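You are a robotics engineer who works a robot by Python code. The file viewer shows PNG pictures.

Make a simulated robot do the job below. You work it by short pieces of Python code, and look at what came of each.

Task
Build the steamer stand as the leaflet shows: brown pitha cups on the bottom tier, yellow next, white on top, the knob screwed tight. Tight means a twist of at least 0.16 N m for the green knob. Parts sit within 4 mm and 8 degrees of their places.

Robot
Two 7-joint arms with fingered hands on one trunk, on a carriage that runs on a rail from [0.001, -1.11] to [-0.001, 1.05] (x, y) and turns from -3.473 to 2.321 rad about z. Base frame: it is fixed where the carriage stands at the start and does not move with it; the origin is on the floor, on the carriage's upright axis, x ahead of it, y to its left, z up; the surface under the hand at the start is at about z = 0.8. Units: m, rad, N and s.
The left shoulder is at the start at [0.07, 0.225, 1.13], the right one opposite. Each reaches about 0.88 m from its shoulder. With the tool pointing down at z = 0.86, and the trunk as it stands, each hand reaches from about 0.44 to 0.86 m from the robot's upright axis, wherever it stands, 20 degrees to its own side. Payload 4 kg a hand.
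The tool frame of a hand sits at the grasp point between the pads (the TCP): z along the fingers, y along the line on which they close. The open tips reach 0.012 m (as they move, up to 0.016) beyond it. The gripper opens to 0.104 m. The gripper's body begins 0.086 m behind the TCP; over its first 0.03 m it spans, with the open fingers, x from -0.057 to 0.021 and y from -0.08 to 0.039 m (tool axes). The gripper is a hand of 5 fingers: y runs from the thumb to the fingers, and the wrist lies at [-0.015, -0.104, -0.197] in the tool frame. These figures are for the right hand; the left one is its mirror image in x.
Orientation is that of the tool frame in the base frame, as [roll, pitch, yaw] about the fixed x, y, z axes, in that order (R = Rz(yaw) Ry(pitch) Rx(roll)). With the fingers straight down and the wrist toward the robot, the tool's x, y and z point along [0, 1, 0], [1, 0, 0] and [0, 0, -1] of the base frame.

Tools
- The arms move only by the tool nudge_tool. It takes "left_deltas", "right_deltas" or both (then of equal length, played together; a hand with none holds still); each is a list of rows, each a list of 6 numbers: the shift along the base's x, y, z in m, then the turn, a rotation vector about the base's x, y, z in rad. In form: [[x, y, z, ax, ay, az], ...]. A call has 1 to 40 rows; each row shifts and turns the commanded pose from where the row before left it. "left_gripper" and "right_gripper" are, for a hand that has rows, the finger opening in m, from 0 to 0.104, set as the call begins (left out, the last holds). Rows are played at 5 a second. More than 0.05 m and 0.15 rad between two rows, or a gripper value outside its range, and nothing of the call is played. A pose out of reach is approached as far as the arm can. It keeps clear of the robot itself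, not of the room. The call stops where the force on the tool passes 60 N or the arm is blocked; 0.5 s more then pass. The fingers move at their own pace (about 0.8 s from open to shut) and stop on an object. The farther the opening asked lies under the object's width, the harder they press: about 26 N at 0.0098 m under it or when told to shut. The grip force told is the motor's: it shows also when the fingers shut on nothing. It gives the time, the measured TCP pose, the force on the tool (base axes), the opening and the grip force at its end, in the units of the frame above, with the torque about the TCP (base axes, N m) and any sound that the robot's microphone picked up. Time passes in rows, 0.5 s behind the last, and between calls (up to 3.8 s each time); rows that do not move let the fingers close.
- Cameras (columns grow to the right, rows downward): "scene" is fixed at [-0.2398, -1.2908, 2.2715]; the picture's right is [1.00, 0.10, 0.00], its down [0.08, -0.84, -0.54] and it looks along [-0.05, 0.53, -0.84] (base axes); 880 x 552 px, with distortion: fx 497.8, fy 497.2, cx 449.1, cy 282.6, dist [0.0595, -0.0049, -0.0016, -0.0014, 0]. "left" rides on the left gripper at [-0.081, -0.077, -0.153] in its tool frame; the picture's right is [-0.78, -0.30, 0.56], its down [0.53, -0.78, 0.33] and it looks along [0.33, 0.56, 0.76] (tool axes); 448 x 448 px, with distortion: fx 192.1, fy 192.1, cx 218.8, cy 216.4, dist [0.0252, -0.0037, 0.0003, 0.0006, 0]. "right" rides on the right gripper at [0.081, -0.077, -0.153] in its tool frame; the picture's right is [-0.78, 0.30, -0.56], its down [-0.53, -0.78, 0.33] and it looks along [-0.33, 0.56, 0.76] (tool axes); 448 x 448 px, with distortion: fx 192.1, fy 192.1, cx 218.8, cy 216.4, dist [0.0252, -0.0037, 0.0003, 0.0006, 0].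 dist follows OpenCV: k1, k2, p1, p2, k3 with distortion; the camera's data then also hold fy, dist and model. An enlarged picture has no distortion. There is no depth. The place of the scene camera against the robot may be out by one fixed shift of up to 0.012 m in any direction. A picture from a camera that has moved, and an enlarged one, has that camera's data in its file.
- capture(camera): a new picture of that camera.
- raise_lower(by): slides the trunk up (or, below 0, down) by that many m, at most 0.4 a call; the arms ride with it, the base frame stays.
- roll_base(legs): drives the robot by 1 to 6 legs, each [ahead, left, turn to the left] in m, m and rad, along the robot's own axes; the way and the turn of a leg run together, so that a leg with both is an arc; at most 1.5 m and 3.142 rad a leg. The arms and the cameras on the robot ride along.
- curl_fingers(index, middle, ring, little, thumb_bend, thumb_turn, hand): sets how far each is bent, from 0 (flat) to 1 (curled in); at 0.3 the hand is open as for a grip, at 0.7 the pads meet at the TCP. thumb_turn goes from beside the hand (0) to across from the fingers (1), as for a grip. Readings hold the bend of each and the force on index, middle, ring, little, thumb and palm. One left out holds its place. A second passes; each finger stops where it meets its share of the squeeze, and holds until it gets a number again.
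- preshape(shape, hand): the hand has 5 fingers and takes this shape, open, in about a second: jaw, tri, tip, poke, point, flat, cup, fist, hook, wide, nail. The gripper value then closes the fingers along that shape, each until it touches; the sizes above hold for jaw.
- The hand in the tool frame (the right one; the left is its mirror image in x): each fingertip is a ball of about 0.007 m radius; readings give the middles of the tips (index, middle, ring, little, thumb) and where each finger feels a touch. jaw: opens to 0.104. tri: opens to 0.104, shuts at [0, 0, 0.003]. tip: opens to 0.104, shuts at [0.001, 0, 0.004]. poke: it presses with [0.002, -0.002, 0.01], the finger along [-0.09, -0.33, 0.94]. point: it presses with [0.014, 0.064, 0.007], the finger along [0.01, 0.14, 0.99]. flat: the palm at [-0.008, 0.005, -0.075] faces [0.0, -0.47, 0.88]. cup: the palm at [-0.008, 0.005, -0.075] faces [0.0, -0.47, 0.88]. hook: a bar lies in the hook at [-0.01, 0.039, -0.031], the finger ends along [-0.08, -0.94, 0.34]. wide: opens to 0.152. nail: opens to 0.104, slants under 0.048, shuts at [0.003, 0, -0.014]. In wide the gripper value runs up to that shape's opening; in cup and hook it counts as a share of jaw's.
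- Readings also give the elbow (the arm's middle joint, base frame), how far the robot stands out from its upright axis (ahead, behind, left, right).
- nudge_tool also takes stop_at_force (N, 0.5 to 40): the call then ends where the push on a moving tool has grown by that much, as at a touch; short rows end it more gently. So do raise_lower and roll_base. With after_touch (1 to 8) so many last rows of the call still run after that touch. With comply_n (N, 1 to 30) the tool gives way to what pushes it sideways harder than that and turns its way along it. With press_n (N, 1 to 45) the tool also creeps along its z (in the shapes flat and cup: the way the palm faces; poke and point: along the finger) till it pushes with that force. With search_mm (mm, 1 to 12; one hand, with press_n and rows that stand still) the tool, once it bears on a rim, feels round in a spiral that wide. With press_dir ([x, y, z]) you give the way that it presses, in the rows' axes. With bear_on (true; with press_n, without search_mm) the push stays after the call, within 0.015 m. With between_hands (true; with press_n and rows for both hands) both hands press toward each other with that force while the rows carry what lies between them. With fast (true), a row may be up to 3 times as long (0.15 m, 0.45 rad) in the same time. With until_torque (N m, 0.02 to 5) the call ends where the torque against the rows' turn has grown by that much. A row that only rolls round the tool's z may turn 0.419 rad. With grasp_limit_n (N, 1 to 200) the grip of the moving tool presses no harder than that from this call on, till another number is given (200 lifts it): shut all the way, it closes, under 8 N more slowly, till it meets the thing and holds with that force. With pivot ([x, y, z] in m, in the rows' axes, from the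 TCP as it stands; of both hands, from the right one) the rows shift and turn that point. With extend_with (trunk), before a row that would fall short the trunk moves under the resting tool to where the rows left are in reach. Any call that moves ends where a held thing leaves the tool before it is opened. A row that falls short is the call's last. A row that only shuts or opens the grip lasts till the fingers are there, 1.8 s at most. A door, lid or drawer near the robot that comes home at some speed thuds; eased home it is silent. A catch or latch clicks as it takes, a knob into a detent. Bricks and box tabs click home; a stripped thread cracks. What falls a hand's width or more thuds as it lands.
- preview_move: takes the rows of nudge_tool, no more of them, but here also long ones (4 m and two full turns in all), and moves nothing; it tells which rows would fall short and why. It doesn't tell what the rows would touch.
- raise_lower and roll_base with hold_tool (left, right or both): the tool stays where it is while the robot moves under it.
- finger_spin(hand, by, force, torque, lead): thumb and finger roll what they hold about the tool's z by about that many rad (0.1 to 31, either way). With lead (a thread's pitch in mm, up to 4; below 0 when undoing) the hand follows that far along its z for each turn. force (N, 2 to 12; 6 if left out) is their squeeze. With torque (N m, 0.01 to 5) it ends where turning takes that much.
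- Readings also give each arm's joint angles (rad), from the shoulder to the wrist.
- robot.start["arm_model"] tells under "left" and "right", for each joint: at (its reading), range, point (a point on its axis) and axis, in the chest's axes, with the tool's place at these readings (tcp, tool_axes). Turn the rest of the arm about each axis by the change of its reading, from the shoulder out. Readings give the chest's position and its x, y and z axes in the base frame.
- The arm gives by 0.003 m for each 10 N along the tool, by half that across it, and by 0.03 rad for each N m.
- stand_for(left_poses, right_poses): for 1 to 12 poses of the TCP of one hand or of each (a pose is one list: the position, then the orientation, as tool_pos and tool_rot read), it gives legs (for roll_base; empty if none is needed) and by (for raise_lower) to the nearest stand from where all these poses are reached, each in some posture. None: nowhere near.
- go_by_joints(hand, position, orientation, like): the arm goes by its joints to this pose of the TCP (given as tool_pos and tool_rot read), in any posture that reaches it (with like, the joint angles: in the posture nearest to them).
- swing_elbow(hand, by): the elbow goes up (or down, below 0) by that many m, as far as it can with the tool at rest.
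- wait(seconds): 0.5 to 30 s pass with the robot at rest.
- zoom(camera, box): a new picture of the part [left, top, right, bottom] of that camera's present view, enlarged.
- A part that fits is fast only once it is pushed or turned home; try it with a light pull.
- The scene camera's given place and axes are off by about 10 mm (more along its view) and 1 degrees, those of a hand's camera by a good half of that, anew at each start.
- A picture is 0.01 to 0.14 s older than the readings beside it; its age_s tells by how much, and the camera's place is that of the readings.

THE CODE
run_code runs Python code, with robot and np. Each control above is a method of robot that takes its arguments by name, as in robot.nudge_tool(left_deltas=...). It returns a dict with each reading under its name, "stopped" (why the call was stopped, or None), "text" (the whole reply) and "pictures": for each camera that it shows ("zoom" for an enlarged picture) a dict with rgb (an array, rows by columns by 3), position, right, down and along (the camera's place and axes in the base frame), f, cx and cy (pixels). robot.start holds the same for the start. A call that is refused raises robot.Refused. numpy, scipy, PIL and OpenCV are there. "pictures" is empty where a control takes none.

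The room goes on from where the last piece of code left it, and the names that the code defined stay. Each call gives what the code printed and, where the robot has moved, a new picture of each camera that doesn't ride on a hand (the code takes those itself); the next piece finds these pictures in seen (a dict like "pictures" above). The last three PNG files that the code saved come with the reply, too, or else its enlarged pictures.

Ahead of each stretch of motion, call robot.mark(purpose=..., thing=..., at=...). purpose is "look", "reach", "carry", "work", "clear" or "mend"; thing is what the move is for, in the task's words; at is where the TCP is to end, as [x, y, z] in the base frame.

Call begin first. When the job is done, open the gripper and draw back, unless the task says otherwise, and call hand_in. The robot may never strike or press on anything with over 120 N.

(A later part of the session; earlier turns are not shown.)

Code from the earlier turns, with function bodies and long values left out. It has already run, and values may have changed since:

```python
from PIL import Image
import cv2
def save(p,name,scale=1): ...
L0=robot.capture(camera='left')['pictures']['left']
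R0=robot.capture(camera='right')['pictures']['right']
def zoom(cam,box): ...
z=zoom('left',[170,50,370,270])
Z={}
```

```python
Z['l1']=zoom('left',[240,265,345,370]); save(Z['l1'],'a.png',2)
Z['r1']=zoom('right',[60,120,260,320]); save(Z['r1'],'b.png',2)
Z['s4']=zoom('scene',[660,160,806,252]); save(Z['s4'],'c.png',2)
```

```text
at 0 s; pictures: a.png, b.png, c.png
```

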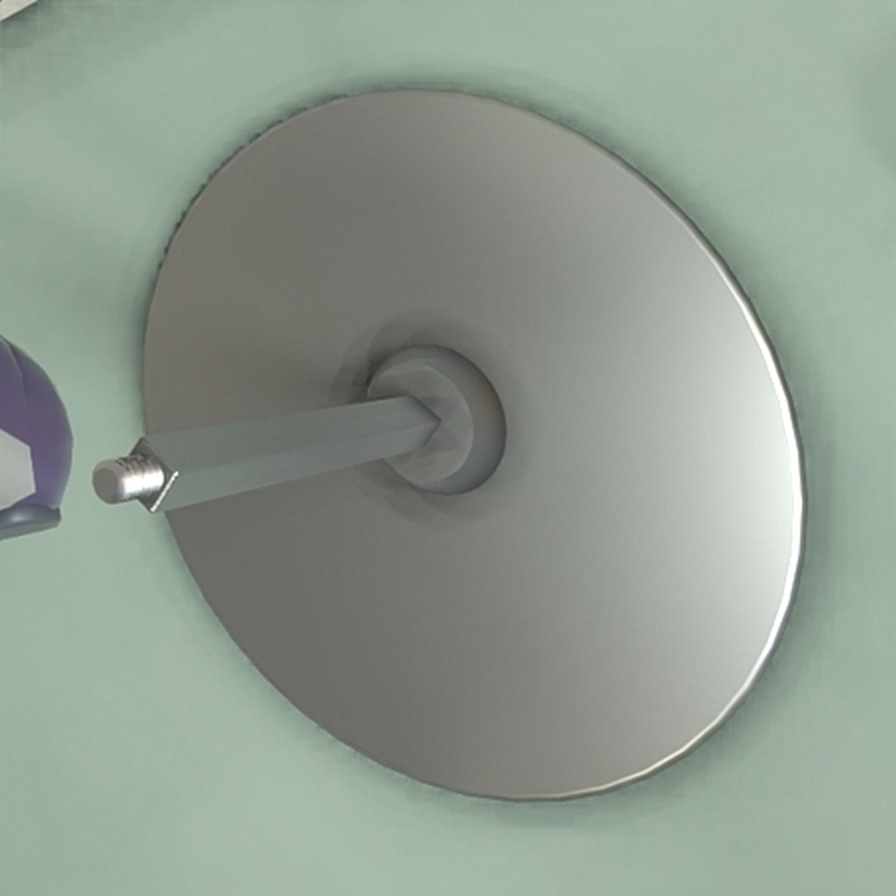

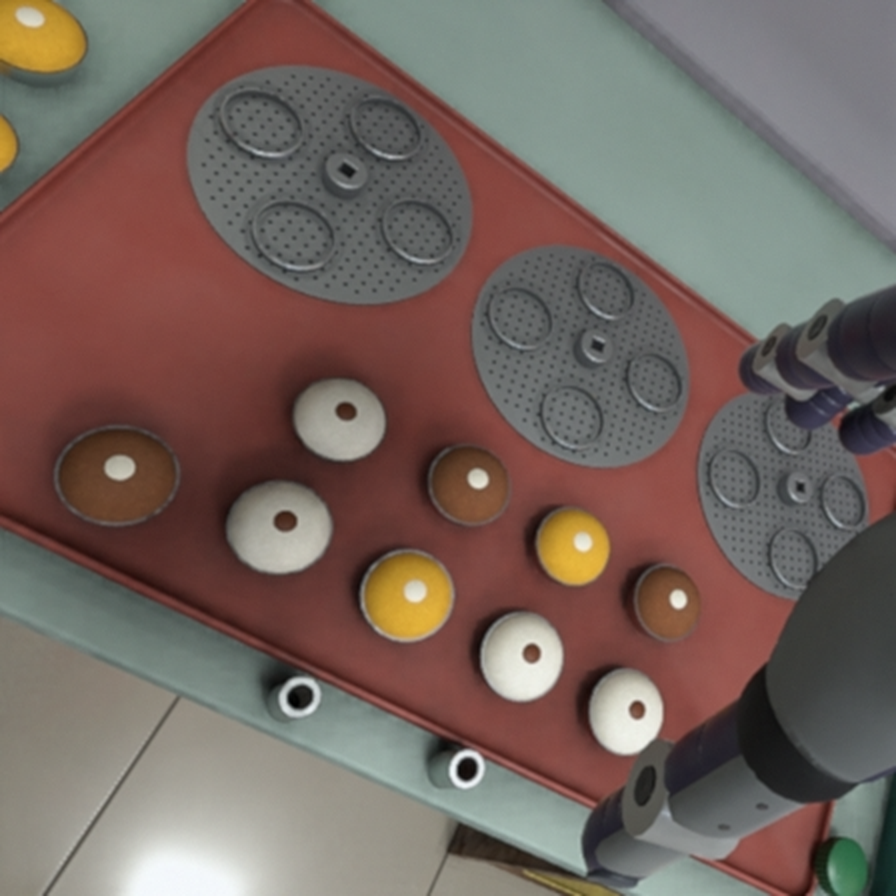

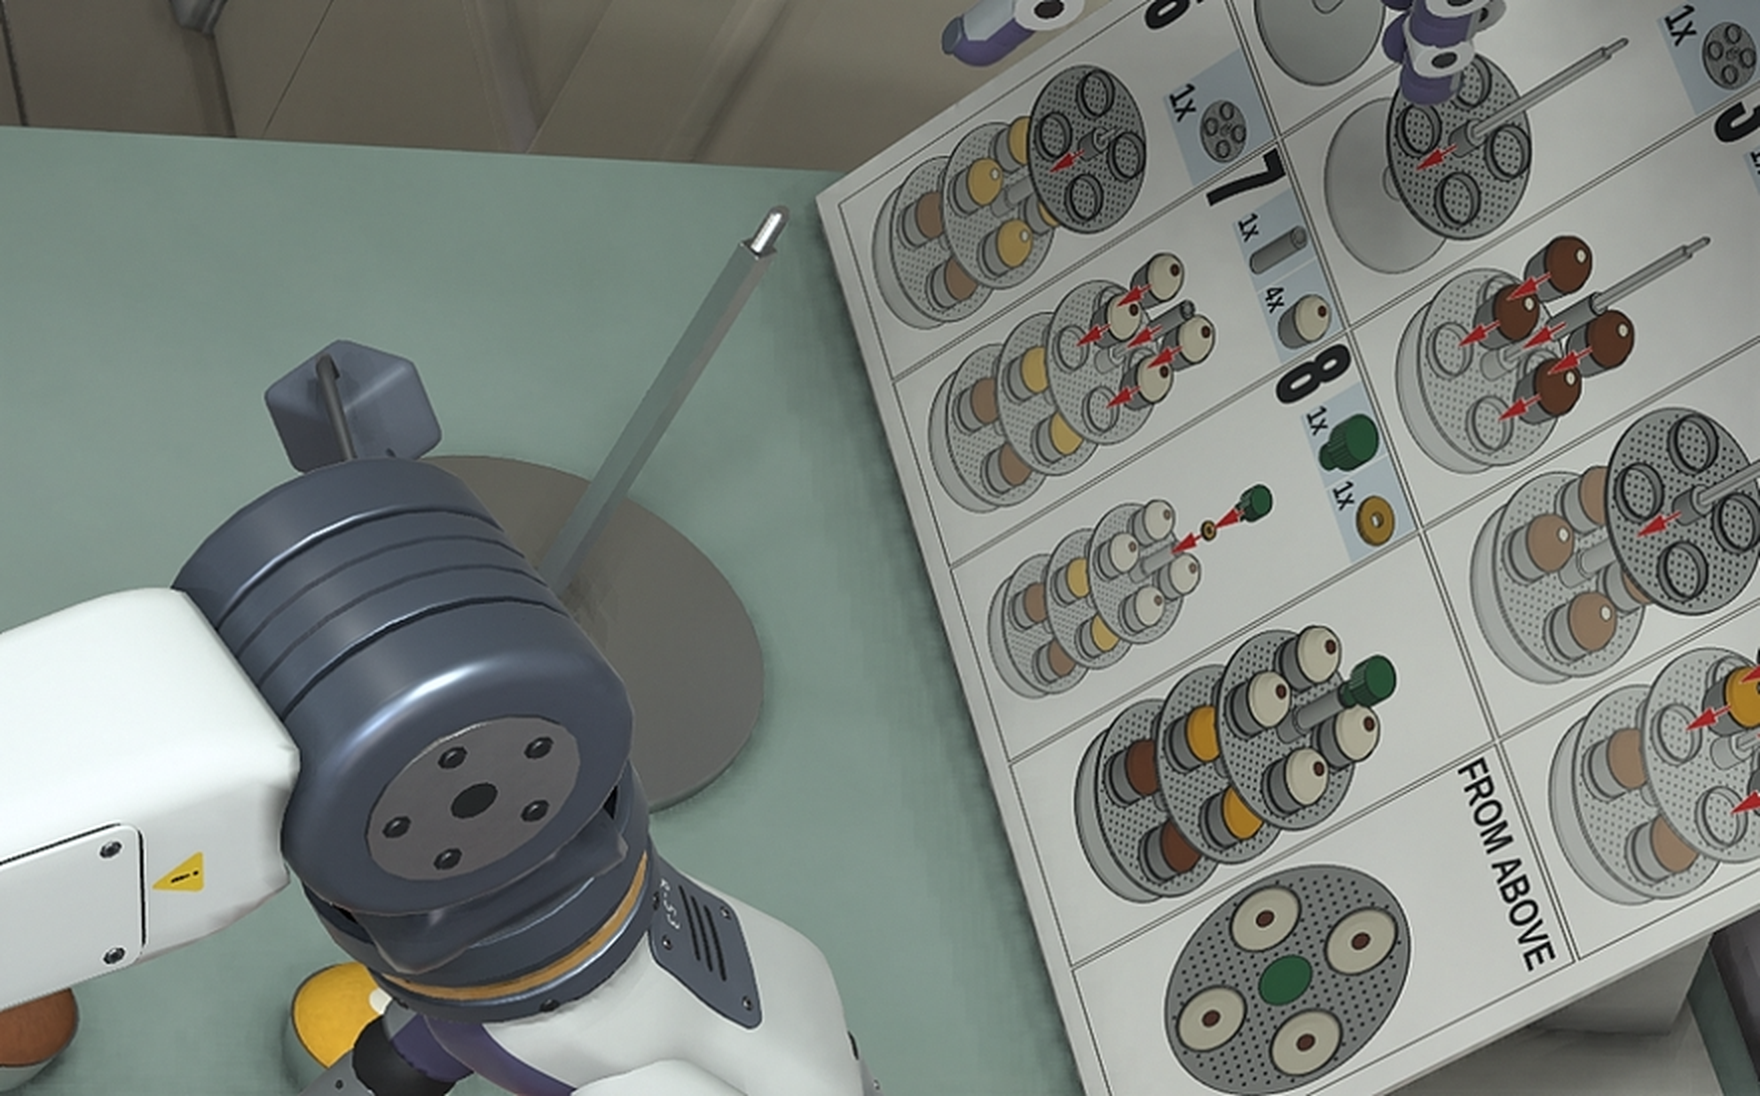

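```python
from scipy.spatial.transform import Rotation as Rot
np.set_printoptions(precision=4,suppress=True,linewidth=160)
def ray(p,u,v):
    x=(u-p['cx'])/p['f']; y=(v-p['cy'])/p.get('fy',p['f'])
    if 'dist' in p:
        xy=cv2.undistortPoints(np.array([[[x,y]]],float),np.eye(3),np.array(p['dist'],float))[0,0]; x,y=xy
    d=x*np.array(p['right'])+y*np.array(p['down'])+np.array(p['along'])
    return np.array(p['position']),d/np.linalg.norm(d)
def onz(p,u,v,z):
    o,d=ray(p,u,v); return o+d*(z-o[2])/d[2]
def proj(p,X):
    X=np.atleast_2d(X)-p['position']
    c=np.stack([X@p['right'],X@p['down'],X@p['along']],1)
    x=c[:,0]/c[:,2]; y=c[:,1]/c[:,2]
    if 'dist' in p:
        k1,k2,p1,p2,k3=p['dist']; r2=x*x+y*y; f=1+k1*r2+k2*r2*r2
        x,y=x*f+2*p1*x*y+p2*(r2+2*x*x), y*f+p1*(r2+2*y*y)+2*p2*x*y
    return np.stack([x*p['f']+p['cx'],y*p.get('fy',p['f'])+p['cy']],1)
def tri(rays):
    A=np.zeros((3,3));b=np.zeros(3)
    for o,d in rays:
        M=np.eye(3)-np.outer(d,d);A+=M;b+=M@o
    X=np.linalg.solve(A,b)
    return X,[np.linalg.norm(np.cross(X-o,d)) for o,d in rays]
h=lambda u:(u+0.5)/2-0.5
def R2(k,u,v): return ray(Z[k],h(u),h(v))
pairs={'hub1':[('s3',1182,786),('r1',347,171)],'hub2':[('s2',1293,582),('r1',598,345)],'hub3':[('s1',1349,463),('r1',801,487)],
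'br_a':[('s3',424,739),('r1',120,467)],'w_a':[('s2',478,182),('r1',286,521)],'w_b':[('s2',715,180),('r1',346,411)],
'y_a':[('s2',518,407),('r1',415,591)],'br_b':[('s2',788,426),('r1',478,479)],'w_c':[('s2',560,642),('r1',532,653)],'y_b':[('s2',837,662),('r1',583,542)],
'w_d':[('s2',605,889),('r1',638,710)],'br_c':[('s2',888,910),('r1',678,599)],'sp1':[('s2',249,322),('r1',300,696)],'sp2':[('s2',303,610),('r1',466,769)],
'rodtop':[('s4',778,214),('l1',110,482)]}
for k,v in pairs.items():
    X,e=tri([R2(*a) for a in v]); print(k,X,np.array(e))
print(onz(Z['l1'],h(440),h(420),0.81))
for nm,(k,u,v) in {'knob':('s1',510,830),'washer':('s1',700,793),'sp3':('s1',510,368),'peg':('s1',505,640)}.items():
    print(nm,onz(Z[k],h(u),h(v),0.82),onz(Z[k],h(u),h(v),0.80))
```

```text
hub1 [ 0.6064 -0.2975  0.8582] [0.006 0.006]
hub2 [ 0.6191 -0.469   0.8419] [0.0058 0.0058]
hub3 [ 0.6258 -0.6492  0.8339] [0.0047 0.0047]
br_a [ 0.4065 -0.2999  0.847 ] [0.0111 0.0111]
w_a [ 0.4203 -0.3702  0.8481] [0.01 0.01]
w_b [ 0.4816 -0.3658  0.8554] [0.009 0.009]
y_a [ 0.4216 -0.4398  0.8454] [0.0091 0.0091]
br_b [ 0.4897 -0.4405  0.8513] [0.0079 0.0079]
w_c [ 0.4229 -0.51    0.8437] [0.0085 0.0085]
y_b [ 0.4917 -0.5102  0.8484] [0.0073 0.0073]
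w_d [ 0.4238 -0.5809  0.8425] [0.0077 0.0077]
br_c [ 0.4935 -0.5802  0.8456] [0.0068 0.0068]
sp1 [ 0.3561 -0.417   0.8368] [0.0104 0.0104]
sp2 [ 0.359  -0.5047  0.8367] [0.009 0.009]
rodtop [0.5919 0.0452 0.9761] [0.0064 0.0064]
[0.5949 0.0323 0.81  ]
knob [ 0.401  -0.7628  0.82  ] [ 0.4098 -0.7556  0.8   ]
washer [ 0.4493 -0.7487  0.82  ] [ 0.4588 -0.7412  0.8   ]
sp3 [ 0.4192 -0.6395  0.82  ] [ 0.4283 -0.6305  0.8   ]
peg [ 0.4071 -0.7135  0.82  ] [ 0.416  -0.7056  0.8   ]
at 0 s; pictures: none, as the robot has not moved
```

```python
S0=robot.start
def TR(s,hand): return np.array(s[hand+'_tool_pos']),Rot.from_euler('xyz',s[hand+'_tool_rot']).as_matrix()
def tips(s,hand):
    p,R=TR(s,hand); return p+np.array(s[hand+'_fingertips'])@R.T
def draw(p,pts,name,scale=2,rad=None,col=(255,0,0),lines=None):
    im=cv2.resize(p['rgb'],None,fx=scale,fy=scale,interpolation=cv2.INTER_CUBIC)
    if pts is not None:
      for X in np.atleast_2d(pts):
        uv=(proj(p,X)[0]+0.5)*scale-0.5
        if not np.all(np.abs(uv)<1e4): continue
        r=3 if rad is None else rad*p['f']*scale/((X-p['position'])@p['along'])
        cv2.circle(im,(int(uv[0]*16),int(uv[1]*16)),int(abs(r)*16),col,1,cv2.LINE_AA,4)
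    for L in (lines or []):
        uv=(proj(p,L)+0.5)*scale-0.5
        cv2.polylines(im,[np.int32(np.clip(uv,-1e4,1e4)*16)],False,col,1,cv2.LINE_AA,4)
    if name: Image.fromarray(im).save(name)
    return im
Z['s5']=zoom('scene',[700,95,846,187])
draw(Z['s5'],tips(S0,'left'),'a.png',rad=0.007)
Z['r2']=zoom('right',[170,160,330,320]); draw(Z['r2'],tips(S0,'right'),'b.png',rad=0.007)
Z['l2']=zoom('left',[130,170,290,330]); draw(Z['l2'],tips(S0,'left'),'c.png',rad=0.007)
print(proj(Z['s3'],tips(S0,'right'))*2)
print(proj(Z['s5'],tips(S0,'left'))*2)
for k in ('r1','r2','l1','l2'): print(Z[k]['position'],Z[k]['along'],Z[k]['f'],Z[k]['cx'],Z[k]['cy'])
```

```text
[[1102.9823  602.5373]
 [1121.1394  667.8553]
 [1141.7274  715.8238]
 [1186.7041  724.107 ]
 [ 590.2212  577.4525]]
[[1028.8769  866.0379]
 [1014.9208  821.8206]
 [1008.652   768.4432]
 [1022.5943  677.2484]
 [ 582.4924  816.6683]]
[ 0.294  -0.3679  1.2872] [ 0.5556 -0.3347 -0.761 ] 433.7 354.4 216.1
[ 0.294  -0.3679  1.2872] [ 0.5556 -0.3347 -0.761 ] 541.2 137.3 158.4
[ 0.574  -0.0899  1.2521] [ 0.5545  0.3358 -0.7614] 828.9 -89.9 -206.1
[ 0.574  -0.0899  1.2521] [ 0.5545  0.3358 -0.7614] 540.3 248.5 130.7
at 0 s; pictures: a.png, b.png, c.png
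```

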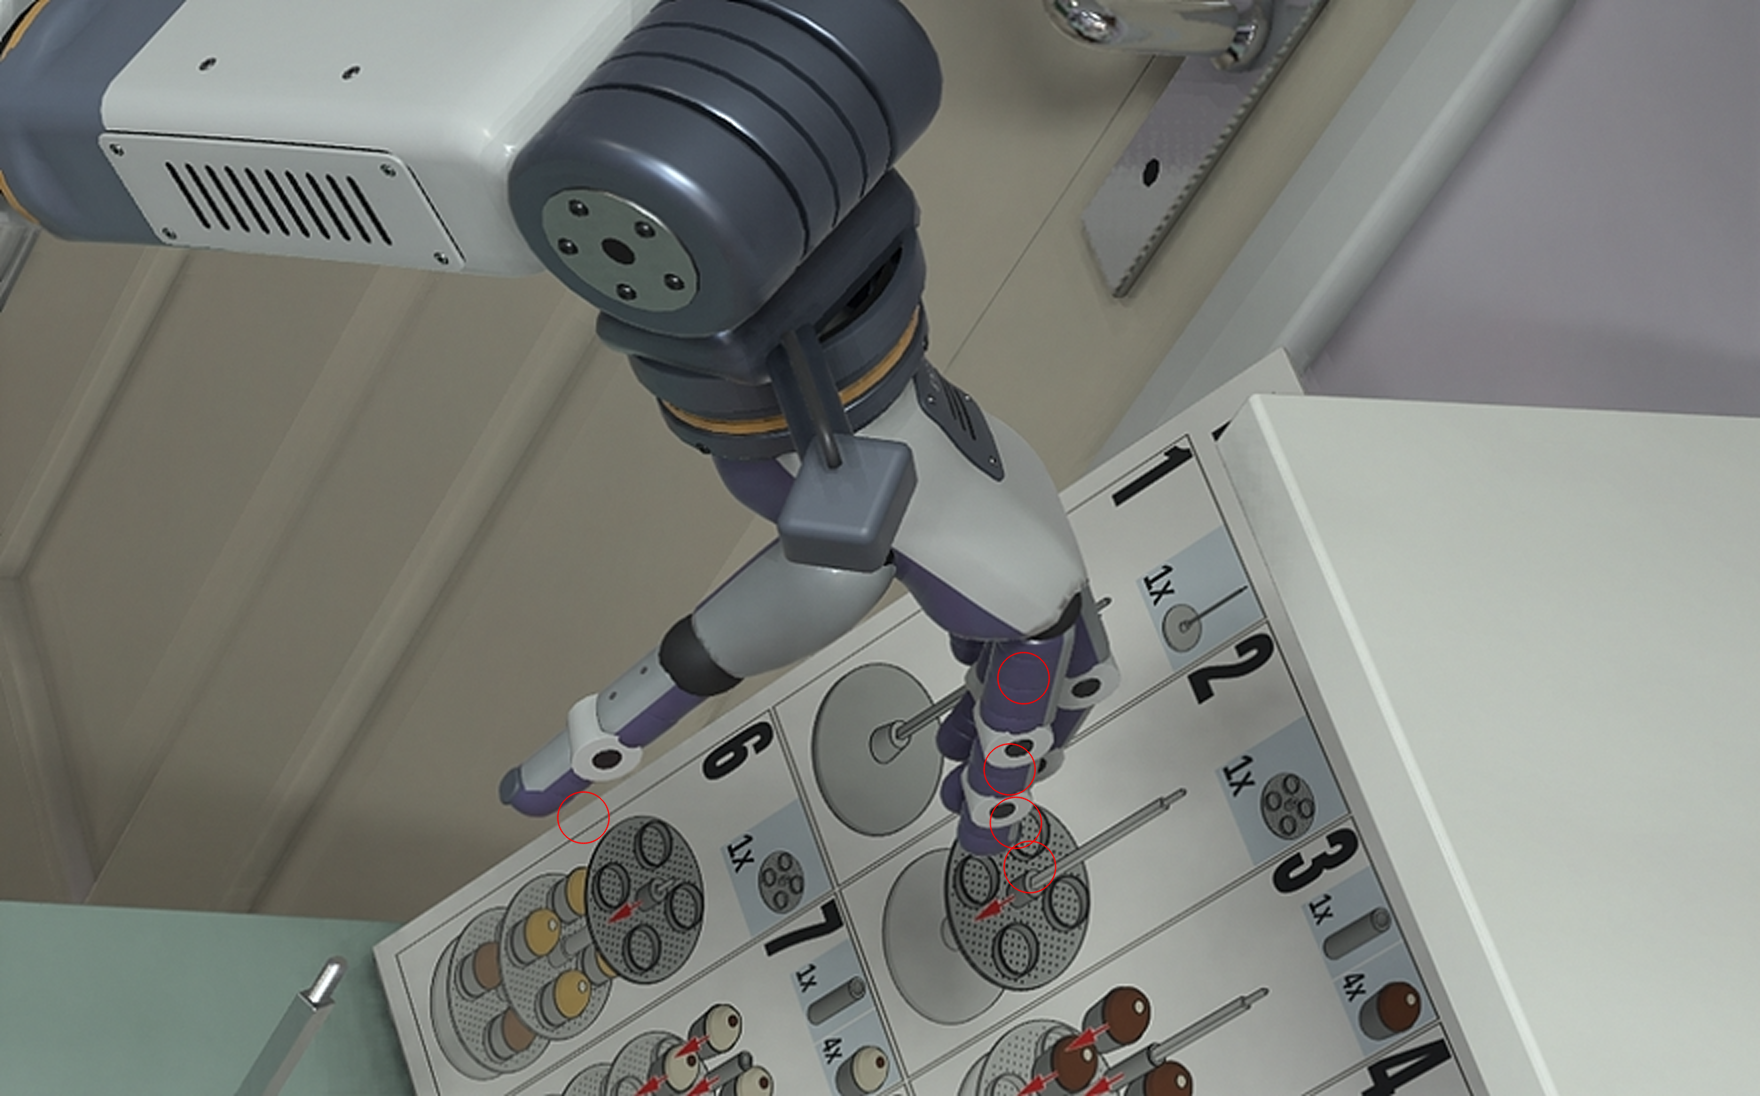

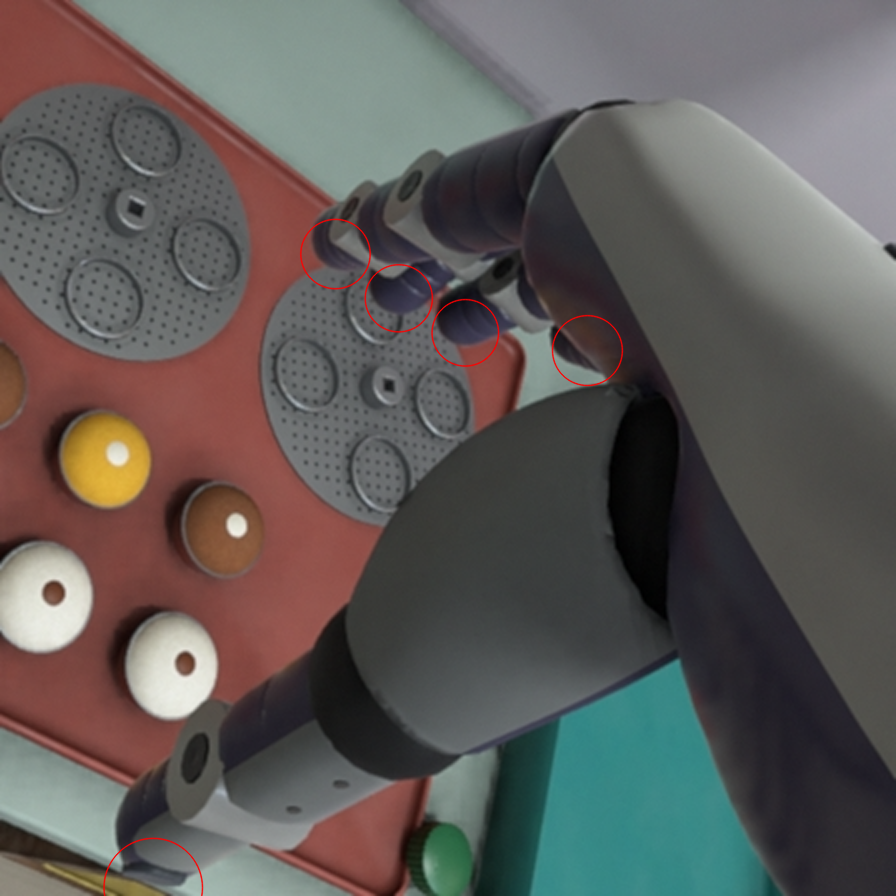

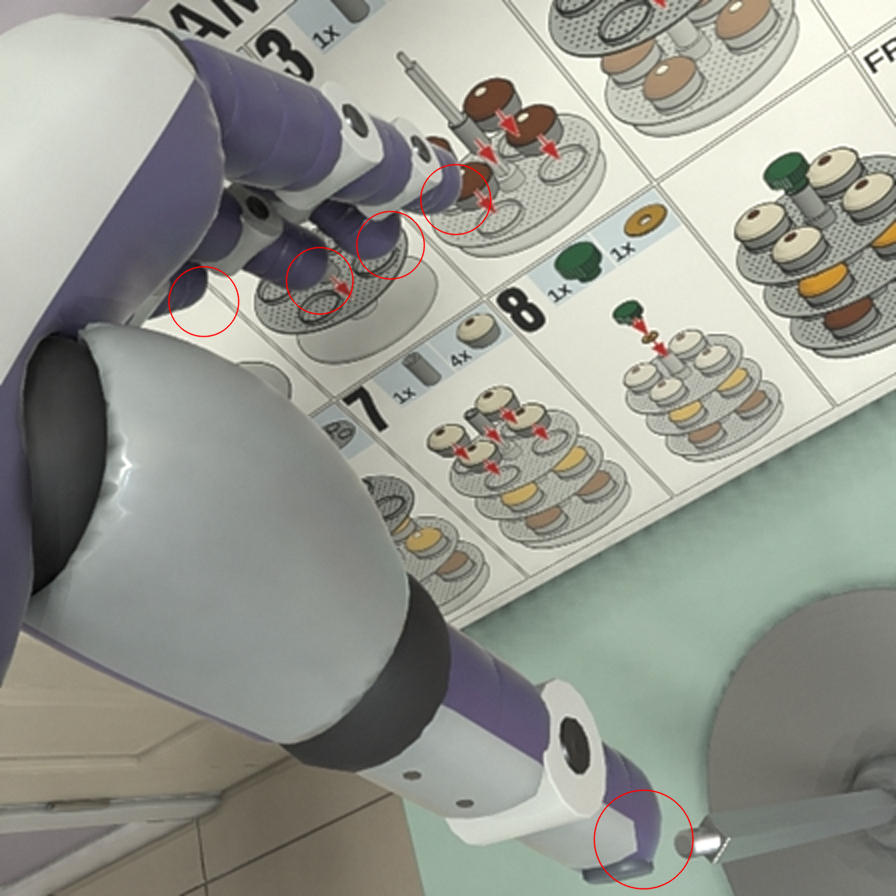

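```python
from scipy.optimize import least_squares
from scipy.sparse import lil_matrix
CAL={'scene':np.zeros(6),'left':np.zeros(6),'right':np.zeros(6)}
for k in Z: Z[k]['cam']={'s':'scene','l':'left','r':'right'}[k[0]]; Z[k]['pose']={'s':'S','l':'L0','r':'R0'}[k[0]]
L0['cam']='left';L0['pose']='L0';R0['cam']='right';R0['pose']='R0'
POSE={}
def cor(p,c=None,e=None):
    c=CAL[p['cam']] if c is None else c
    e=POSE.get(p.get('pose'),np.zeros(6)) if e is None else e
    M=np.stack([p['right'],p['down'],p['along']],1)
    U,_,Vt=np.linalg.svd(M); M=U@Vt
    q=dict(p); q['position']=p['position']+M@c[:3]+e[:3]
    M=Rot.from_rotvec(e[3:]).as_matrix()@M@Rot.from_rotvec(c[3:]).as_matrix()
    q['right'],q['down'],q['along']=M.T
    return q
def blob(p,u,v,r=None):
    # centroid of the blob under (u,v), by colour
    im=p['rgb'].astype(np.float32); r=r or 16
    u0,v0=int(round(u)),int(round(v))
    x0,y0=max(u0-r,0),max(v0-r,0)
    W=im[y0:v0+r+1,x0:u0+r+1]; c=im[v0-1:v0+2,u0-1:u0+2].reshape(-1,3).mean(0)
    d=np.linalg.norm(W-c,axis=2); bg=np.median(np.r_[d[0],d[-1],d[:,0],d[:,-1]])
    m=(d<bg*0.5).astype(np.uint8); n,lab=cv2.connectedComponents(m)
    m=lab==lab[v0-y0,u0-x0]
    md=cv2.dilate(m.astype(np.uint8),np.ones((3,3)))>0
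    w=np.clip((0.75-d/bg)/0.5,0,1)*md
    yy,xx=np.mgrid[:W.shape[0],:W.shape[1]]
    return x0+(w*xx).sum()/w.sum(), y0+(w*yy).sum()/w.sum(), m.sum()
OBS=[] # (pic,u,v,name,sigma)
for k,v in pairs.items():
    for kk,u,vv in v:
        u,vv=h(u),h(vv); s=0.8
        if k[:2] in('br','w_','y_'):
            u2,v2,n=blob(Z[kk],u,vv,18 if kk[0]=='s' else 10); u,vv=u2,v2; s=0.3
        OBS.append((Z[kk],u,vv,k,s))
# more shared marks
Z['r3']=zoom('right',[0,0,190,200]); Z['r3'].update(cam='right',pose='R0'); save(Z['r3'],'a.png',2)
Z['l3']=zoom('left',[240,150,448,370]); Z['l3'].update(cam='left',pose='L0'); save(Z['l3'],'b.png',2)
```

```text
at 0 s; pictures: a.png, b.png
```

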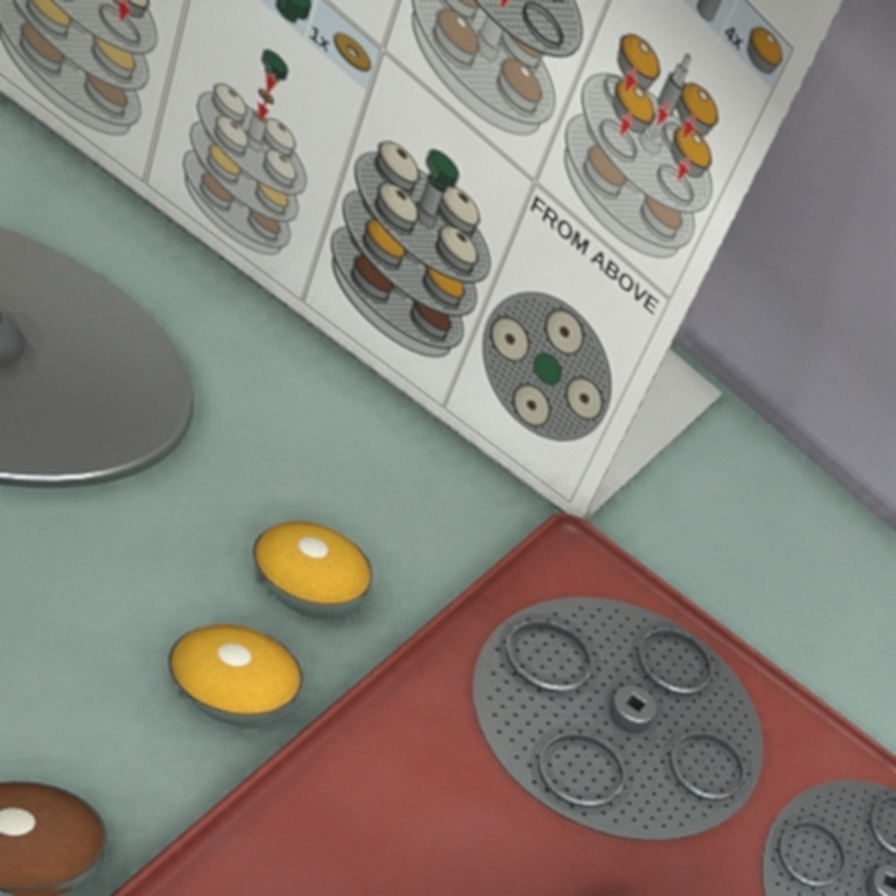

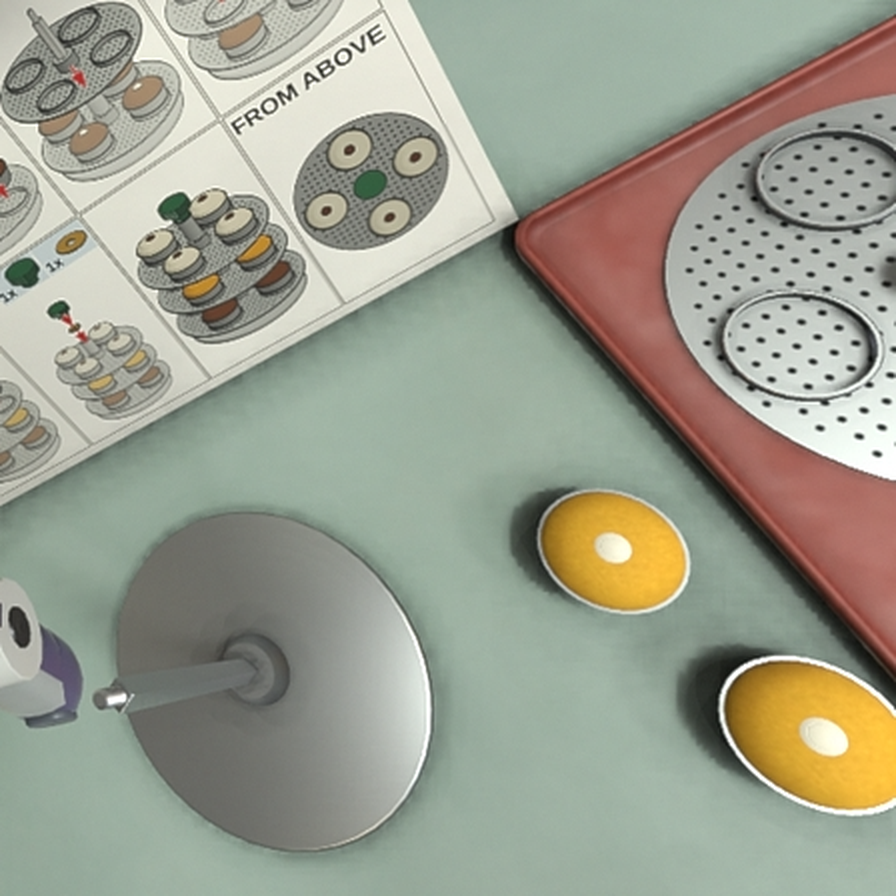

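```python
def addb(pic,u,v,name,r=10,s=0.3):
    u2,v2,n=blob(pic,h(u),h(v),r)
    if np.hypot(u2-h(u),v2-h(v))>2.5: print('off',name,u2-h(u),v2-h(v),n); u2,v2,s=h(u),h(v),0.8
    OBS.append((pic,u2,v2,name,s))
def addp(pic,u,v,name,s=0.8): OBS.append((pic,h(u),h(v),name,s))
addb(Z['r3'],313,547,'y_c',11); addb(Z['r3'],235,654,'y_d',12); addp(Z['r3'],16,821,'br_d')
addb(Z['l3'],613,547,'y_c',14); addb(Z['l3'],824,736,'y_d',17)
for nm,a,b,c in [('lf0',(547,368),(370,184),(1286,980)),('lf1',(510,339),(326,211),(1265,919)),('lf2',(565,331),(349,150),(1361,941)),('lf3',(585,398),(416,157),(1305,1042)),('lf4',(531,404),(390,217),(1211,1018))]:
    addp(Z['r3'],*a,nm,0.5);addp(Z['l3'],*b,nm,0.5);addp(Z['s4'],*c,nm,0.5)
addp(Z['r3'],570,500,'lfc');addp(Z['l3'],494,221,'lfc');addp(Z['s3'],1455,533,'lfc')
addp(Z['r3'],446,404,'lfd');addp(Z['l3'],345,303,'lfd');addp(Z['s4'],1072,971,'lfd')
addp(Z['r3'],305,299,'lfe');addp(Z['l3'],211,377,'lfe');addp(Z['s4'],1011,764,'lfe')
addp(Z['r3'],534,182,'lff');addp(Z['l3'],222,119,'lff');addp(Z['s4'],1493,742,'lff')
addp(Z['r3'],636,704,'hub1')
FIX={}
tr=tips(S0,'right');tl=tips(S0,'left')
for i,(u,v) in enumerate([(1063,575),(1078,640),(1105,692),(1150,698),(548,565)]):
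    FIX['tr%d'%i]=tr[i]; addp(Z['s3'],u,v,'tr%d'%i,4)
for i,(u,v) in [(0,(985,828)),(1,(968,790)),(2,(962,733)),(4,(533,790))]:
    FIX['tl%d'%i]=tl[i]; addp(Z['s5'],u,v,'tl%d'%i,4)
for i,(u,v) in enumerate([(345,238),(402,283),(470,318),(583,336),(165,845)]): addp(Z['r2'],u,v,'tr%d'%i,4)
for i,(u,v) in enumerate([(430,183),(368,230),(297,262),(178,278),(615,825)]):
    FIX['tl%d'%i]=tl[i]; addp(Z['l2'],u,v,'tl%d'%i,4)
PT={}
def group(n):
    if n[:3]=='br_' or n[:2] in('w_','y_'): return 'cup'
    if n in('hub1','hub2','hub3'): return 'hub'
    if n in('sp1','sp2'): return 'sp'
    if n.startswith('dot'): return 'dot'
    return None
GZ={}
def bundle(verbose=True,sp=0.0007,sr=0.002):
    names=sorted({o[3] for o in OBS if o[3] not in FIX})
    for n in names:
        if n not in PT:
            rs=[ray(cor(o[0]),o[1],o[2]) for o in OBS if o[3]==n]
            PT[n]=tri(rs)[0] if len({o[0]['pose'] for o in OBS if o[3]==n})>1 else rs[0][0]+rs[0][1]*(GZ.get(group(n),0.84)-rs[0][0][2])/rs[0][1][2]
    poses=sorted({o[0]['pose'] for o in OBS}-{'S'}); cams=['scene','left','right']
    gs=sorted({group(n) for n in names}-{None})
    x0=np.r_[np.concatenate([CAL[c] for c in cams]),np.concatenate([POSE.get(p,np.zeros(6)) for p in poses]),np.concatenate([PT[n] for n in names]),[np.mean([PT[n][2] for n in names if group(n)==g]) for g in gs]]
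    ip=18; ix=ip+6*len(poses); ig=ix+3*len(names); ni={n:i for i,n in enumerate(names)}
    byp={}
    for o in OBS: byp.setdefault(id(o[0]),[]).append(o)
    gi=[(ni[n],gs.index(group(n))) for n in names if group(n)]
    def res(x,parts=False):
        P=x[ix:ig].reshape(-1,3); out=[]
        for os_ in byp.values():
            p=os_[0][0]; c=x[6*cams.index(p['cam']):][:6]
            e=np.zeros(6) if p['pose']=='S' else x[ip+6*poses.index(p['pose']):][:6]
            X=np.array([FIX[o[3]] if o[3] in FIX else P[ni[o[3]]] for o in os_])
            out.append(((proj(cor(p,c,e),X)-np.array([o[1:3] for o in os_]))/np.array([o[4] for o in os_])[:,None]).ravel())
        if parts: return out
        out.append(x[:6]/np.array([.012,.012,.016,.012,.012,.012])); out.append(x[6:18]/np.tile([.004,.004,.006,.007,.007,.007],2))
        out.append(x[ip:ix]/np.tile([sp]*3+[sr]*3,len(poses)))
        out.append(np.array([(P[i,2]-x[ig+g])/0.0002 for i,g in gi]))
        return np.concatenate(out)
    r=least_squares(res,x0,x_scale=0.001,loss='soft_l1',f_scale=2.0)
    x=r.x
    for i,c in enumerate(cams): CAL[c]=x[6*i:6*i+6].copy()
    for i,p in enumerate(poses): POSE[p]=x[ip+6*i:ip+6*i+6].copy()
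    for n in names: PT[n]=x[ix+3*ni[n]:][:3].copy()
    for i,g in enumerate(gs): GZ[g]=x[ig+i]
    C=np.linalg.inv(r.jac.T@r.jac); sd=np.sqrt(np.diag(C))
    if verbose:
        for i,c in enumerate(cams): print(c,CAL[c],sd[6*i:6*i+6])
        for p in poses: print(p,POSE[p])
        print(GZ,sd[ig:])
        for os_,rr in zip(byp.values(),res(x,True)):
            rr=rr.reshape(-1,2); print(os_[0][0]['pose'],len(rr),'rms',np.sqrt((rr**2).mean()).round(2),[(o[3],e.round(1)) for o,e in zip(os_,rr) if np.abs(e).max()>3])
    return {n:sd[ix+3*ni[n]:][:3] for n in names}
sd=bundle()
for n in PT: print(n,PT[n],sd[n])
```

```text
scene [0.013  0.0119 0.0131 0.0093 0.0012 0.0097] [0.0036 0.0037 0.0068 0.0025 0.0027 0.0027]
left [ 0.0012  0.0012 -0.0022 -0.0042  0.015  -0.0127] [0.0017 0.0014 0.0016 0.0043 0.0065 0.0038]
right [-0.0003 -0.0003 -0.0096 -0.0108 -0.0093 -0.0076] [0.0012 0.0013 0.0014 0.0039 0.0036 0.0025]
L0 [-0.0001 -0.     -0.     -0.001   0.0005  0.0005]
R0 [-0.0001  0.      0.0001 -0.      0.0011  0.0002]
{'cup': np.float64(0.8403765242446939), 'hub': np.float64(0.8269395969995493), 'sp': np.float64(0.8376914378434581)} [0.002  0.0025 0.0021]
S 8 rms 0.5 []
R0 14 rms 0.43 []
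S 11 rms 0.23 []
S 1 rms 0.09 []
S 9 rms 0.29 []
L0 1 rms 0.1 []
R0 13 rms 0.63 []
L0 11 rms 0.24 []
S 4 rms 0.34 []
R0 5 rms 0.59 []
L0 5 rms 0.64 []
br_a [ 0.4073 -0.2968  0.8404] [0.001 0.001 0.002]
br_b [ 0.4928 -0.4392  0.8404] [0.0012 0.0009 0.002 ]
br_c [ 0.4931 -0.5819  0.8404] [0.0015 0.0011 0.002 ]
br_d [ 0.4011 -0.1515  0.8404] [0.0011 0.0017 0.002 ]
hub1 [ 0.6252 -0.2852  0.827 ] [0.0014 0.0011 0.0025]
hub2 [ 0.6258 -0.468   0.8269] [0.0016 0.0011 0.0025]
hub3 [ 0.6264 -0.6514  0.8269] [0.0019 0.0015 0.0025]
lf0 [ 0.7552 -0.1433  0.868 ] [0.0016 0.0013 0.0024]
lf1 [ 0.755  -0.1207  0.8676] [0.0017 0.0014 0.0024]
lf2 [ 0.7667 -0.143   0.8871] [0.0016 0.0013 0.0023]
lf3 [ 0.7551 -0.1661  0.8682] [0.0016 0.0013 0.0024]
lf4 [ 0.7435 -0.1437  0.849 ] [0.0017 0.0014 0.0025]
lfc [ 0.7271 -0.183   0.8209] [0.0017 0.0014 0.0028]
lfd [ 0.7264 -0.1054  0.8202] [0.0018 0.0017 0.0029]
lfe [ 0.725  -0.0267  0.8218] [0.002  0.0022 0.0032]
lff [ 0.7906 -0.1032  0.931 ] [0.0017 0.0013 0.0022]
rodtop [0.5893 0.0253 0.9938] [0.0009 0.0014 0.0018]
sp1 [ 0.3539 -0.4173  0.8377] [0.0013 0.001  0.0021]
sp2 [ 0.3565 -0.5056  0.8377] [0.0014 0.0011 0.0021]
w_a [ 0.4214 -0.368   0.8403] [0.0011 0.0009 0.002 ]
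w_b [ 0.4868 -0.3618  0.8404] [0.0011 0.0009 0.002 ]
w_c [ 0.4217 -0.5108  0.8403] [0.0013 0.001  0.002 ]
w_d [ 0.4219 -0.5821  0.8403] [0.0014 0.0011 0.002 ]
y_a [ 0.4213 -0.4396  0.8404] [0.0012 0.0009 0.002 ]
y_b [ 0.4928 -0.5106  0.8404] [0.0013 0.001  0.002 ]
y_c [ 0.5813 -0.1344  0.8403] [0.0012 0.0014 0.002 ]
y_d [ 0.5096 -0.1509  0.8404] [0.0011 0.0014 0.002 ]
at 0 s; pictures: none, as the robot has not moved
```

```python
from scipy.ndimage import map_coordinates, gaussian_filter
def circ(c,r,n=72,R=None,a0=0,a1=2*np.pi):
    a=np.linspace(a0,a1,n); P=np.stack([np.cos(a),np.sin(a),0*a],1)*r
    if R is not None: P=P@R.T
    return np.array(c)+P
def edges(p,c,r,w=0.003,n=90,R=None,a0=0,a1=2*np.pi,sig=0.8,chan=None,pol=0):
    im=gaussian_filter(p['rgb'].astype(np.float32),(sig,sig,0)); q=cor(p)
    t=np.linspace(-w,w,41)
    UV=np.stack([proj(q,circ(c,r+tt,n,R,a0,a1)) for tt in t],1)
    V=np.stack([map_coordinates(im[...,k],[UV[...,1],UV[...,0]],order=1,mode='nearest') for k in range(3)],-1)
    G=np.gradient(V,axis=1)
    g=np.linalg.norm(G,axis=2) if chan is None else (np.abs(G@np.array(chan,float)) if pol==0 else pol*(G@np.array(chan,float)))
    out=[]
    H,W=im.shape[:2]
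    for i in range(n):
        j=np.argmax(g[i])
        if j in(0,40) or not(2<UV[i,j,0]<W-3 and 2<UV[i,j,1]<H-3): continue
        lo,hi=max(j-4,0),min(j+5,41); ww=np.clip(g[i,lo:hi]-0.6*g[i,j],0,None)
        if ww.sum()<=0: continue
        out.append((ww[:,None]*UV[i,lo:hi]).sum(0)/ww.sum())
    return np.array(out)
def rays(q,UV):
    UV=np.atleast_2d(UV); x=(UV[:,0]-q['cx'])/q['f']; y=(UV[:,1]-q['cy'])/q.get('fy',q['f'])
    if 'dist' in q:
        xy=cv2.undistortPoints(np.stack([x,y],1)[:,None],np.eye(3),np.array(q['dist'],float))[:,0]; x,y=xy.T
    return x[:,None]*q['right']+y[:,None]*q['down']+q['along']
def onzs(q,UV,z):
    D=rays(q,UV); return q['position']+D*((z-q['position'][2])/D[:,2])[:,None]
def fitcirc(pics,c,r,w=0.003,fz=None,fr=None,it=2,**kw):
    c=np.array(c,float)
    for k in range(it):
        E=[(cor(p),edges(p,c,r,w,**kw)) for p in pics]; E=[e for e in E if len(e[1])]
        def res(x):
            z=x[2] if fz is None else fz; rr=x[3] if fr is None else fr
            return np.concatenate([np.linalg.norm(onzs(q,uv,z)[:,:2]-x[:2],axis=1)-rr for q,uv in E]+[[1e-4*(x[2]-c[2]),1e-4*(x[3]-r)]])
        s=least_squares(res,np.r_[c,r],loss='cauchy',f_scale=0.0003,x_scale=0.001)
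        c=np.r_[s.x[:2],s.x[2] if fz is None else fz]; r=s.x[3] if fr is None else fr; w=max(w*0.5,0.0008)
    return c,r,np.median(np.abs(s.fun))
def ZZ(k,u,v,z): return onz(cor(Z[k]),h(u),h(v),z)
for nm,ks in [('hub1',['s3','r1']),('hub2',['s2','r1']),('hub3',['s1','r1'])]:
    c=PT[nm].copy(); c[2]=0.81
    print(nm,'plate',fitcirc([Z[k] for k in ks],c,0.085,0.008,it=4,chan=[1,-1,0]))
    print(nm,'hub',fitcirc([Z[k] for k in ks[:1]],PT[nm],0.012,0.002,fz=PT[nm][2]))
print('base',fitcirc([Z['l1'],Z['r3'],Z['s4']],[0.59,0.026,0.805],0.075,0.008,it=4))
print('cup rim',fitcirc([Z['s2'],Z['r1']],PT['y_b']-[0,0,0.012],0.024,0.003,it=3,chan=[1,1,-1]))
print('cup rim',fitcirc([Z['l3'],Z['r3']],PT['y_c']-[0,0,0.012],0.024,0.003,it=3,chan=[1,1,-1]))
# hole corners
for k,cs in [('s1',[(1320,451),(1356,440),(1377,474),(1341,485)]),('s2',[(1268,567),(1305,566),(1317,598),(1279,600)]),('s3',[(1162,772),(1196,772),(1203,801),(1167,800)])]:
    P=np.array([ZZ(k,u,v,0.827) for u,v in cs]); d=np.roll(P,-1,0)-P
    print(k,P.mean(0),np.linalg.norm(d,axis=1),np.degrees(np.arctan2(d[:,1],d[:,0])))
P=np.array([ZZ('l1',u,v,0.979) for u,v in [(146,438),(180,474),(151,513)]]); d=np.diff(P,axis=0); print(P,np.linalg.norm(d,axis=1),np.degrees(np.arctan2(d[:,1],d[:,0])))
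for k,cs in [('s1',[(1207,296),(1502,421),(1451,666),(1150,537)]),('s2',[(1196,434),(1461,583),(1355,774),(1090,619)]),('s3',[(1352,817),(1205,959),(982,793)])]:
    P=np.array([ZZ(k,u,v,0.812) for u,v in cs]); 
    for X in P: print(k,X,fitcirc([Z[k]],X,0.023,0.003,fz=0.812))
```

```text
hub1 plate (array([ 0.6252, -0.2849,  0.8131]), np.float64(0.08129433375999348), np.float64(0.00023056203230811811))
hub1 hub (array([ 0.6249, -0.2852,  0.827 ]), np.float64(0.011776742783222277), np.float64(0.00012991787841585764))
hub2 plate (array([ 0.6264, -0.4676,  0.8113]), np.float64(0.08149559842690822), np.float64(0.0002837963914806285))
hub2 hub (array([ 0.6252, -0.4687,  0.8269]), np.float64(0.011616362232221868), np.float64(0.0001395522888107039))
hub3 plate (array([ 0.6268, -0.6507,  0.811 ]), np.float64(0.08138871622761713), np.float64(0.0002904725765906016))
hub3 hub (array([ 0.6255, -0.6517,  0.8269]), np.float64(0.011572659079924196), np.float64(0.0001212247153886091))
base (array([0.5893, 0.0225, 0.8136]), np.float64(0.07351598336520515), np.float64(0.0002779722256019898))
cup rim (array([ 0.4929, -0.5104,  0.8288]), np.float64(0.02279595540481724), np.float64(0.00021404604347464648))
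cup rim (array([ 0.5805, -0.1352,  0.83  ]), np.float64(0.022409017371199616), np.float64(0.0001940982740365159))
s1 [ 0.6263 -0.6513  0.827 ] [0.0104 0.0093 0.0104 0.0093] [  21.3506  -70.6845 -158.7019  109.5249]
s2 [ 0.6255 -0.4682  0.827 ] [0.01   0.0096 0.0103 0.0099] [   6.7434  -83.9146 -171.6587   94.1648]
s3 [ 0.6253 -0.2851  0.827 ] [0.0096 0.0099 0.0101 0.0096] [   4.9812  -90.6416 -176.9373   86.5753]
[[0.594  0.0235 0.979 ]
 [0.5877 0.0203 0.979 ]
 [0.5843 0.0272 0.979 ]] [0.0071 0.0077] [-153.0288  116.3316]
s1 [ 0.6098 -0.6014  0.812 ] (array([ 0.6096, -0.6012,  0.812 ]), np.float64(0.02192711468490952), np.float64(0.00014908376154110226))
s1 [ 0.6769 -0.6297  0.812 ] (array([ 0.6771, -0.6294,  0.812 ]), np.float64(0.021924553351827303), np.float64(0.000169310091742177))
s1 [ 0.6479 -0.6972  0.812 ] (array([ 0.6486, -0.6968,  0.812 ]), np.float64(0.02190815932807568), np.float64(0.00018703464206606436))
s1 [ 0.5808 -0.6693  0.812 ] (array([ 0.5811, -0.6686,  0.812 ]), np.float64(0.02189262473775864), np.float64(0.00016379406131492372))
s2 [ 0.6185 -0.4149  0.812 ] (array([ 0.6188, -0.4146,  0.812 ]), np.float64(0.021947063163837516), np.float64(0.00019692200197665016))
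s2 [ 0.6798 -0.4557  0.812 ] (array([ 0.6796, -0.4551,  0.812 ]), np.float64(0.02197925555561998), np.float64(0.00019747318684418952))
s2 [ 0.6383 -0.5165  0.812 ] (array([ 0.6388, -0.5159,  0.812 ]), np.float64(0.02196016145876471), np.float64(0.0001469547525288408))
s2 [ 0.5778 -0.4756  0.812 ] (array([ 0.578 , -0.4755,  0.812 ]), np.float64(0.02190000613900465), np.float64(0.00019946761025067122))
s3 [ 0.6803 -0.281   0.812 ] (array([ 0.6803, -0.2807,  0.812 ]), np.float64(0.02190843357015731), np.float64(0.00021356132279866727))
s3 [ 0.6284 -0.3334  0.812 ] (array([ 0.6286, -0.3327,  0.812 ]), np.float64(0.021954503022169156), np.float64(0.00013741853336126514))
s3 [ 0.5767 -0.2818  0.812 ] (array([ 0.5767, -0.2813,  0.812 ]), np.float64(0.02195091462221773), np.float64(0.00019954893362769156))
at 0 s; pictures: none, as the robot has not moved
```

```python
def RC(p,u,v): return ray(cor(p),h(u),h(v))
print('shelf corner',tri([RC(L0,137,303),RC(Z['s5'],1255,396)]))
S=dict(robot.start['pictures']['scene']); S.update(cam='scene',pose='S')
for nm,uv in {'tab far-near':(625,171),'tab far':(728,176),'tab near':(680,545),'wall':(815,270),'wall2':(878,470)}.items(): print(nm,onz(cor(S),*uv,0.806))
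print('tray',[ZZ('s1',u,v,0.83) for u,v in [(400,967),(1000,1010),(360,1010)]])
print('knob',fitcirc([Z['s1']],ZZ('s1',508,832,0.835),0.018,0.003,fz=0.835), tri([RC(Z['s1'],508,832),RC(Z['r2'],445,860)]))
print('washer',ZZ('s1',700,793,0.812),'sp3',fitcirc([Z['s1']],ZZ('s1',510,368,0.838),0.0085,0.0012,fz=0.838), 'inner',fitcirc([Z['s1']],ZZ('s1',510,368,0.838),0.006,0.001,fz=0.838))
print('sp1',fitcirc([Z['s2']],PT['sp1'],0.0085,0.0012,fz=0.838))
def Rt(psi,tilt=0,pitch=0):
    # psi: yaw about vertical; tilt>0 leans the hand toward tool -x; pitch>0 leans it back toward the wrist
    R0_=np.array([[0,1,0],[1,0,0],[0,0,-1.]])
    return Rot.from_euler('z',psi,degrees=True).as_matrix()@Rot.from_euler('y',-pitch,degrees=True).as_matrix()@Rot.from_euler('x',tilt,degrees=True).as_matrix()@R0_
print(Rt(0,28)@np.array([0,0,-1]), Rt(0,0,20)@np.array([0,0,-1]))
def prev(hand,poses,st=None):
    p,R=TR(st or S0,hand); rows=[]
    for q,Q in poses:
        rows.append(list(np.array(q)-p)+list(Rot.from_matrix(Q@R.T).as_rotvec())); p,R=np.array(q),Q
    r=robot.preview_move(**{hand+'_deltas':[[float(x) for x in a] for a in rows]}); return r
r=prev('right',[([0.625,-0.285,0.90],Rt(20,28)),([0.625,-0.285,0.82],Rt(20,28)),([0.6,-0.15,1.02],Rt(35,28)),([0.589,0.025,1.02],Rt(46,28)),([0.589,0.025,0.84],Rt(46,28))])
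print(r['text']); print(r.keys())
```

```text
shelf corner (array([0.7184, 0.0162, 1.218 ]), [np.float64(0.0008064997331632561), np.float64(0.0008064997331633757)])
tab far-near [0.3368 0.2306 0.806 ]
tab far [0.7292 0.2304 0.806 ]
tab near [ 0.3377 -1.0992  0.806 ]
wall [ 0.9242 -0.2019  0.806 ]
wall2 [ 0.8855 -0.8592  0.806 ]
tray [array([ 0.3684, -0.8032,  0.83  ]), array([ 0.5091, -0.8011,  0.83  ]), array([ 0.3573, -0.8145,  0.83  ])]
knob (array([ 0.3978, -0.7695,  0.835 ]), np.float64(0.017414569018074123), np.float64(0.00015482594701849046)) (array([ 0.4005, -0.7662,  0.8268]), [np.float64(0.00040859510255205115), np.float64(0.000408595102552189)])
washer [ 0.456  -0.7466  0.812 ] sp3 (array([ 0.4155, -0.649 ,  0.838 ]), np.float64(0.009369712838594812), np.float64(0.0001288936907030188)) inner (array([ 0.416 , -0.6487,  0.838 ]), np.float64(0.006070950743634306), np.float64(6.823623648265524e-05))
sp1 (array([ 0.3539, -0.4176,  0.838 ]), np.float64(0.008904114906723319), np.float64(0.0001972373102428343))
[ 0.     -0.4695  0.8829] [-0.342   0.      0.9397]
every row is in reach
right fingertips at the last pose, as now bent (base frame): [[0.624, 0.072, 0.839], [0.635, 0.062, 0.831], [0.647, 0.051, 0.826], [0.662, 0.034, 0.836], [0.547, -0.016, 0.837]]
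dict_keys(['stopped', 'text', 'every row is in reach', 'right fingertips at the last pose, as now bent (base frame)', 'pictures'])
at 0 s; pictures: scene
```

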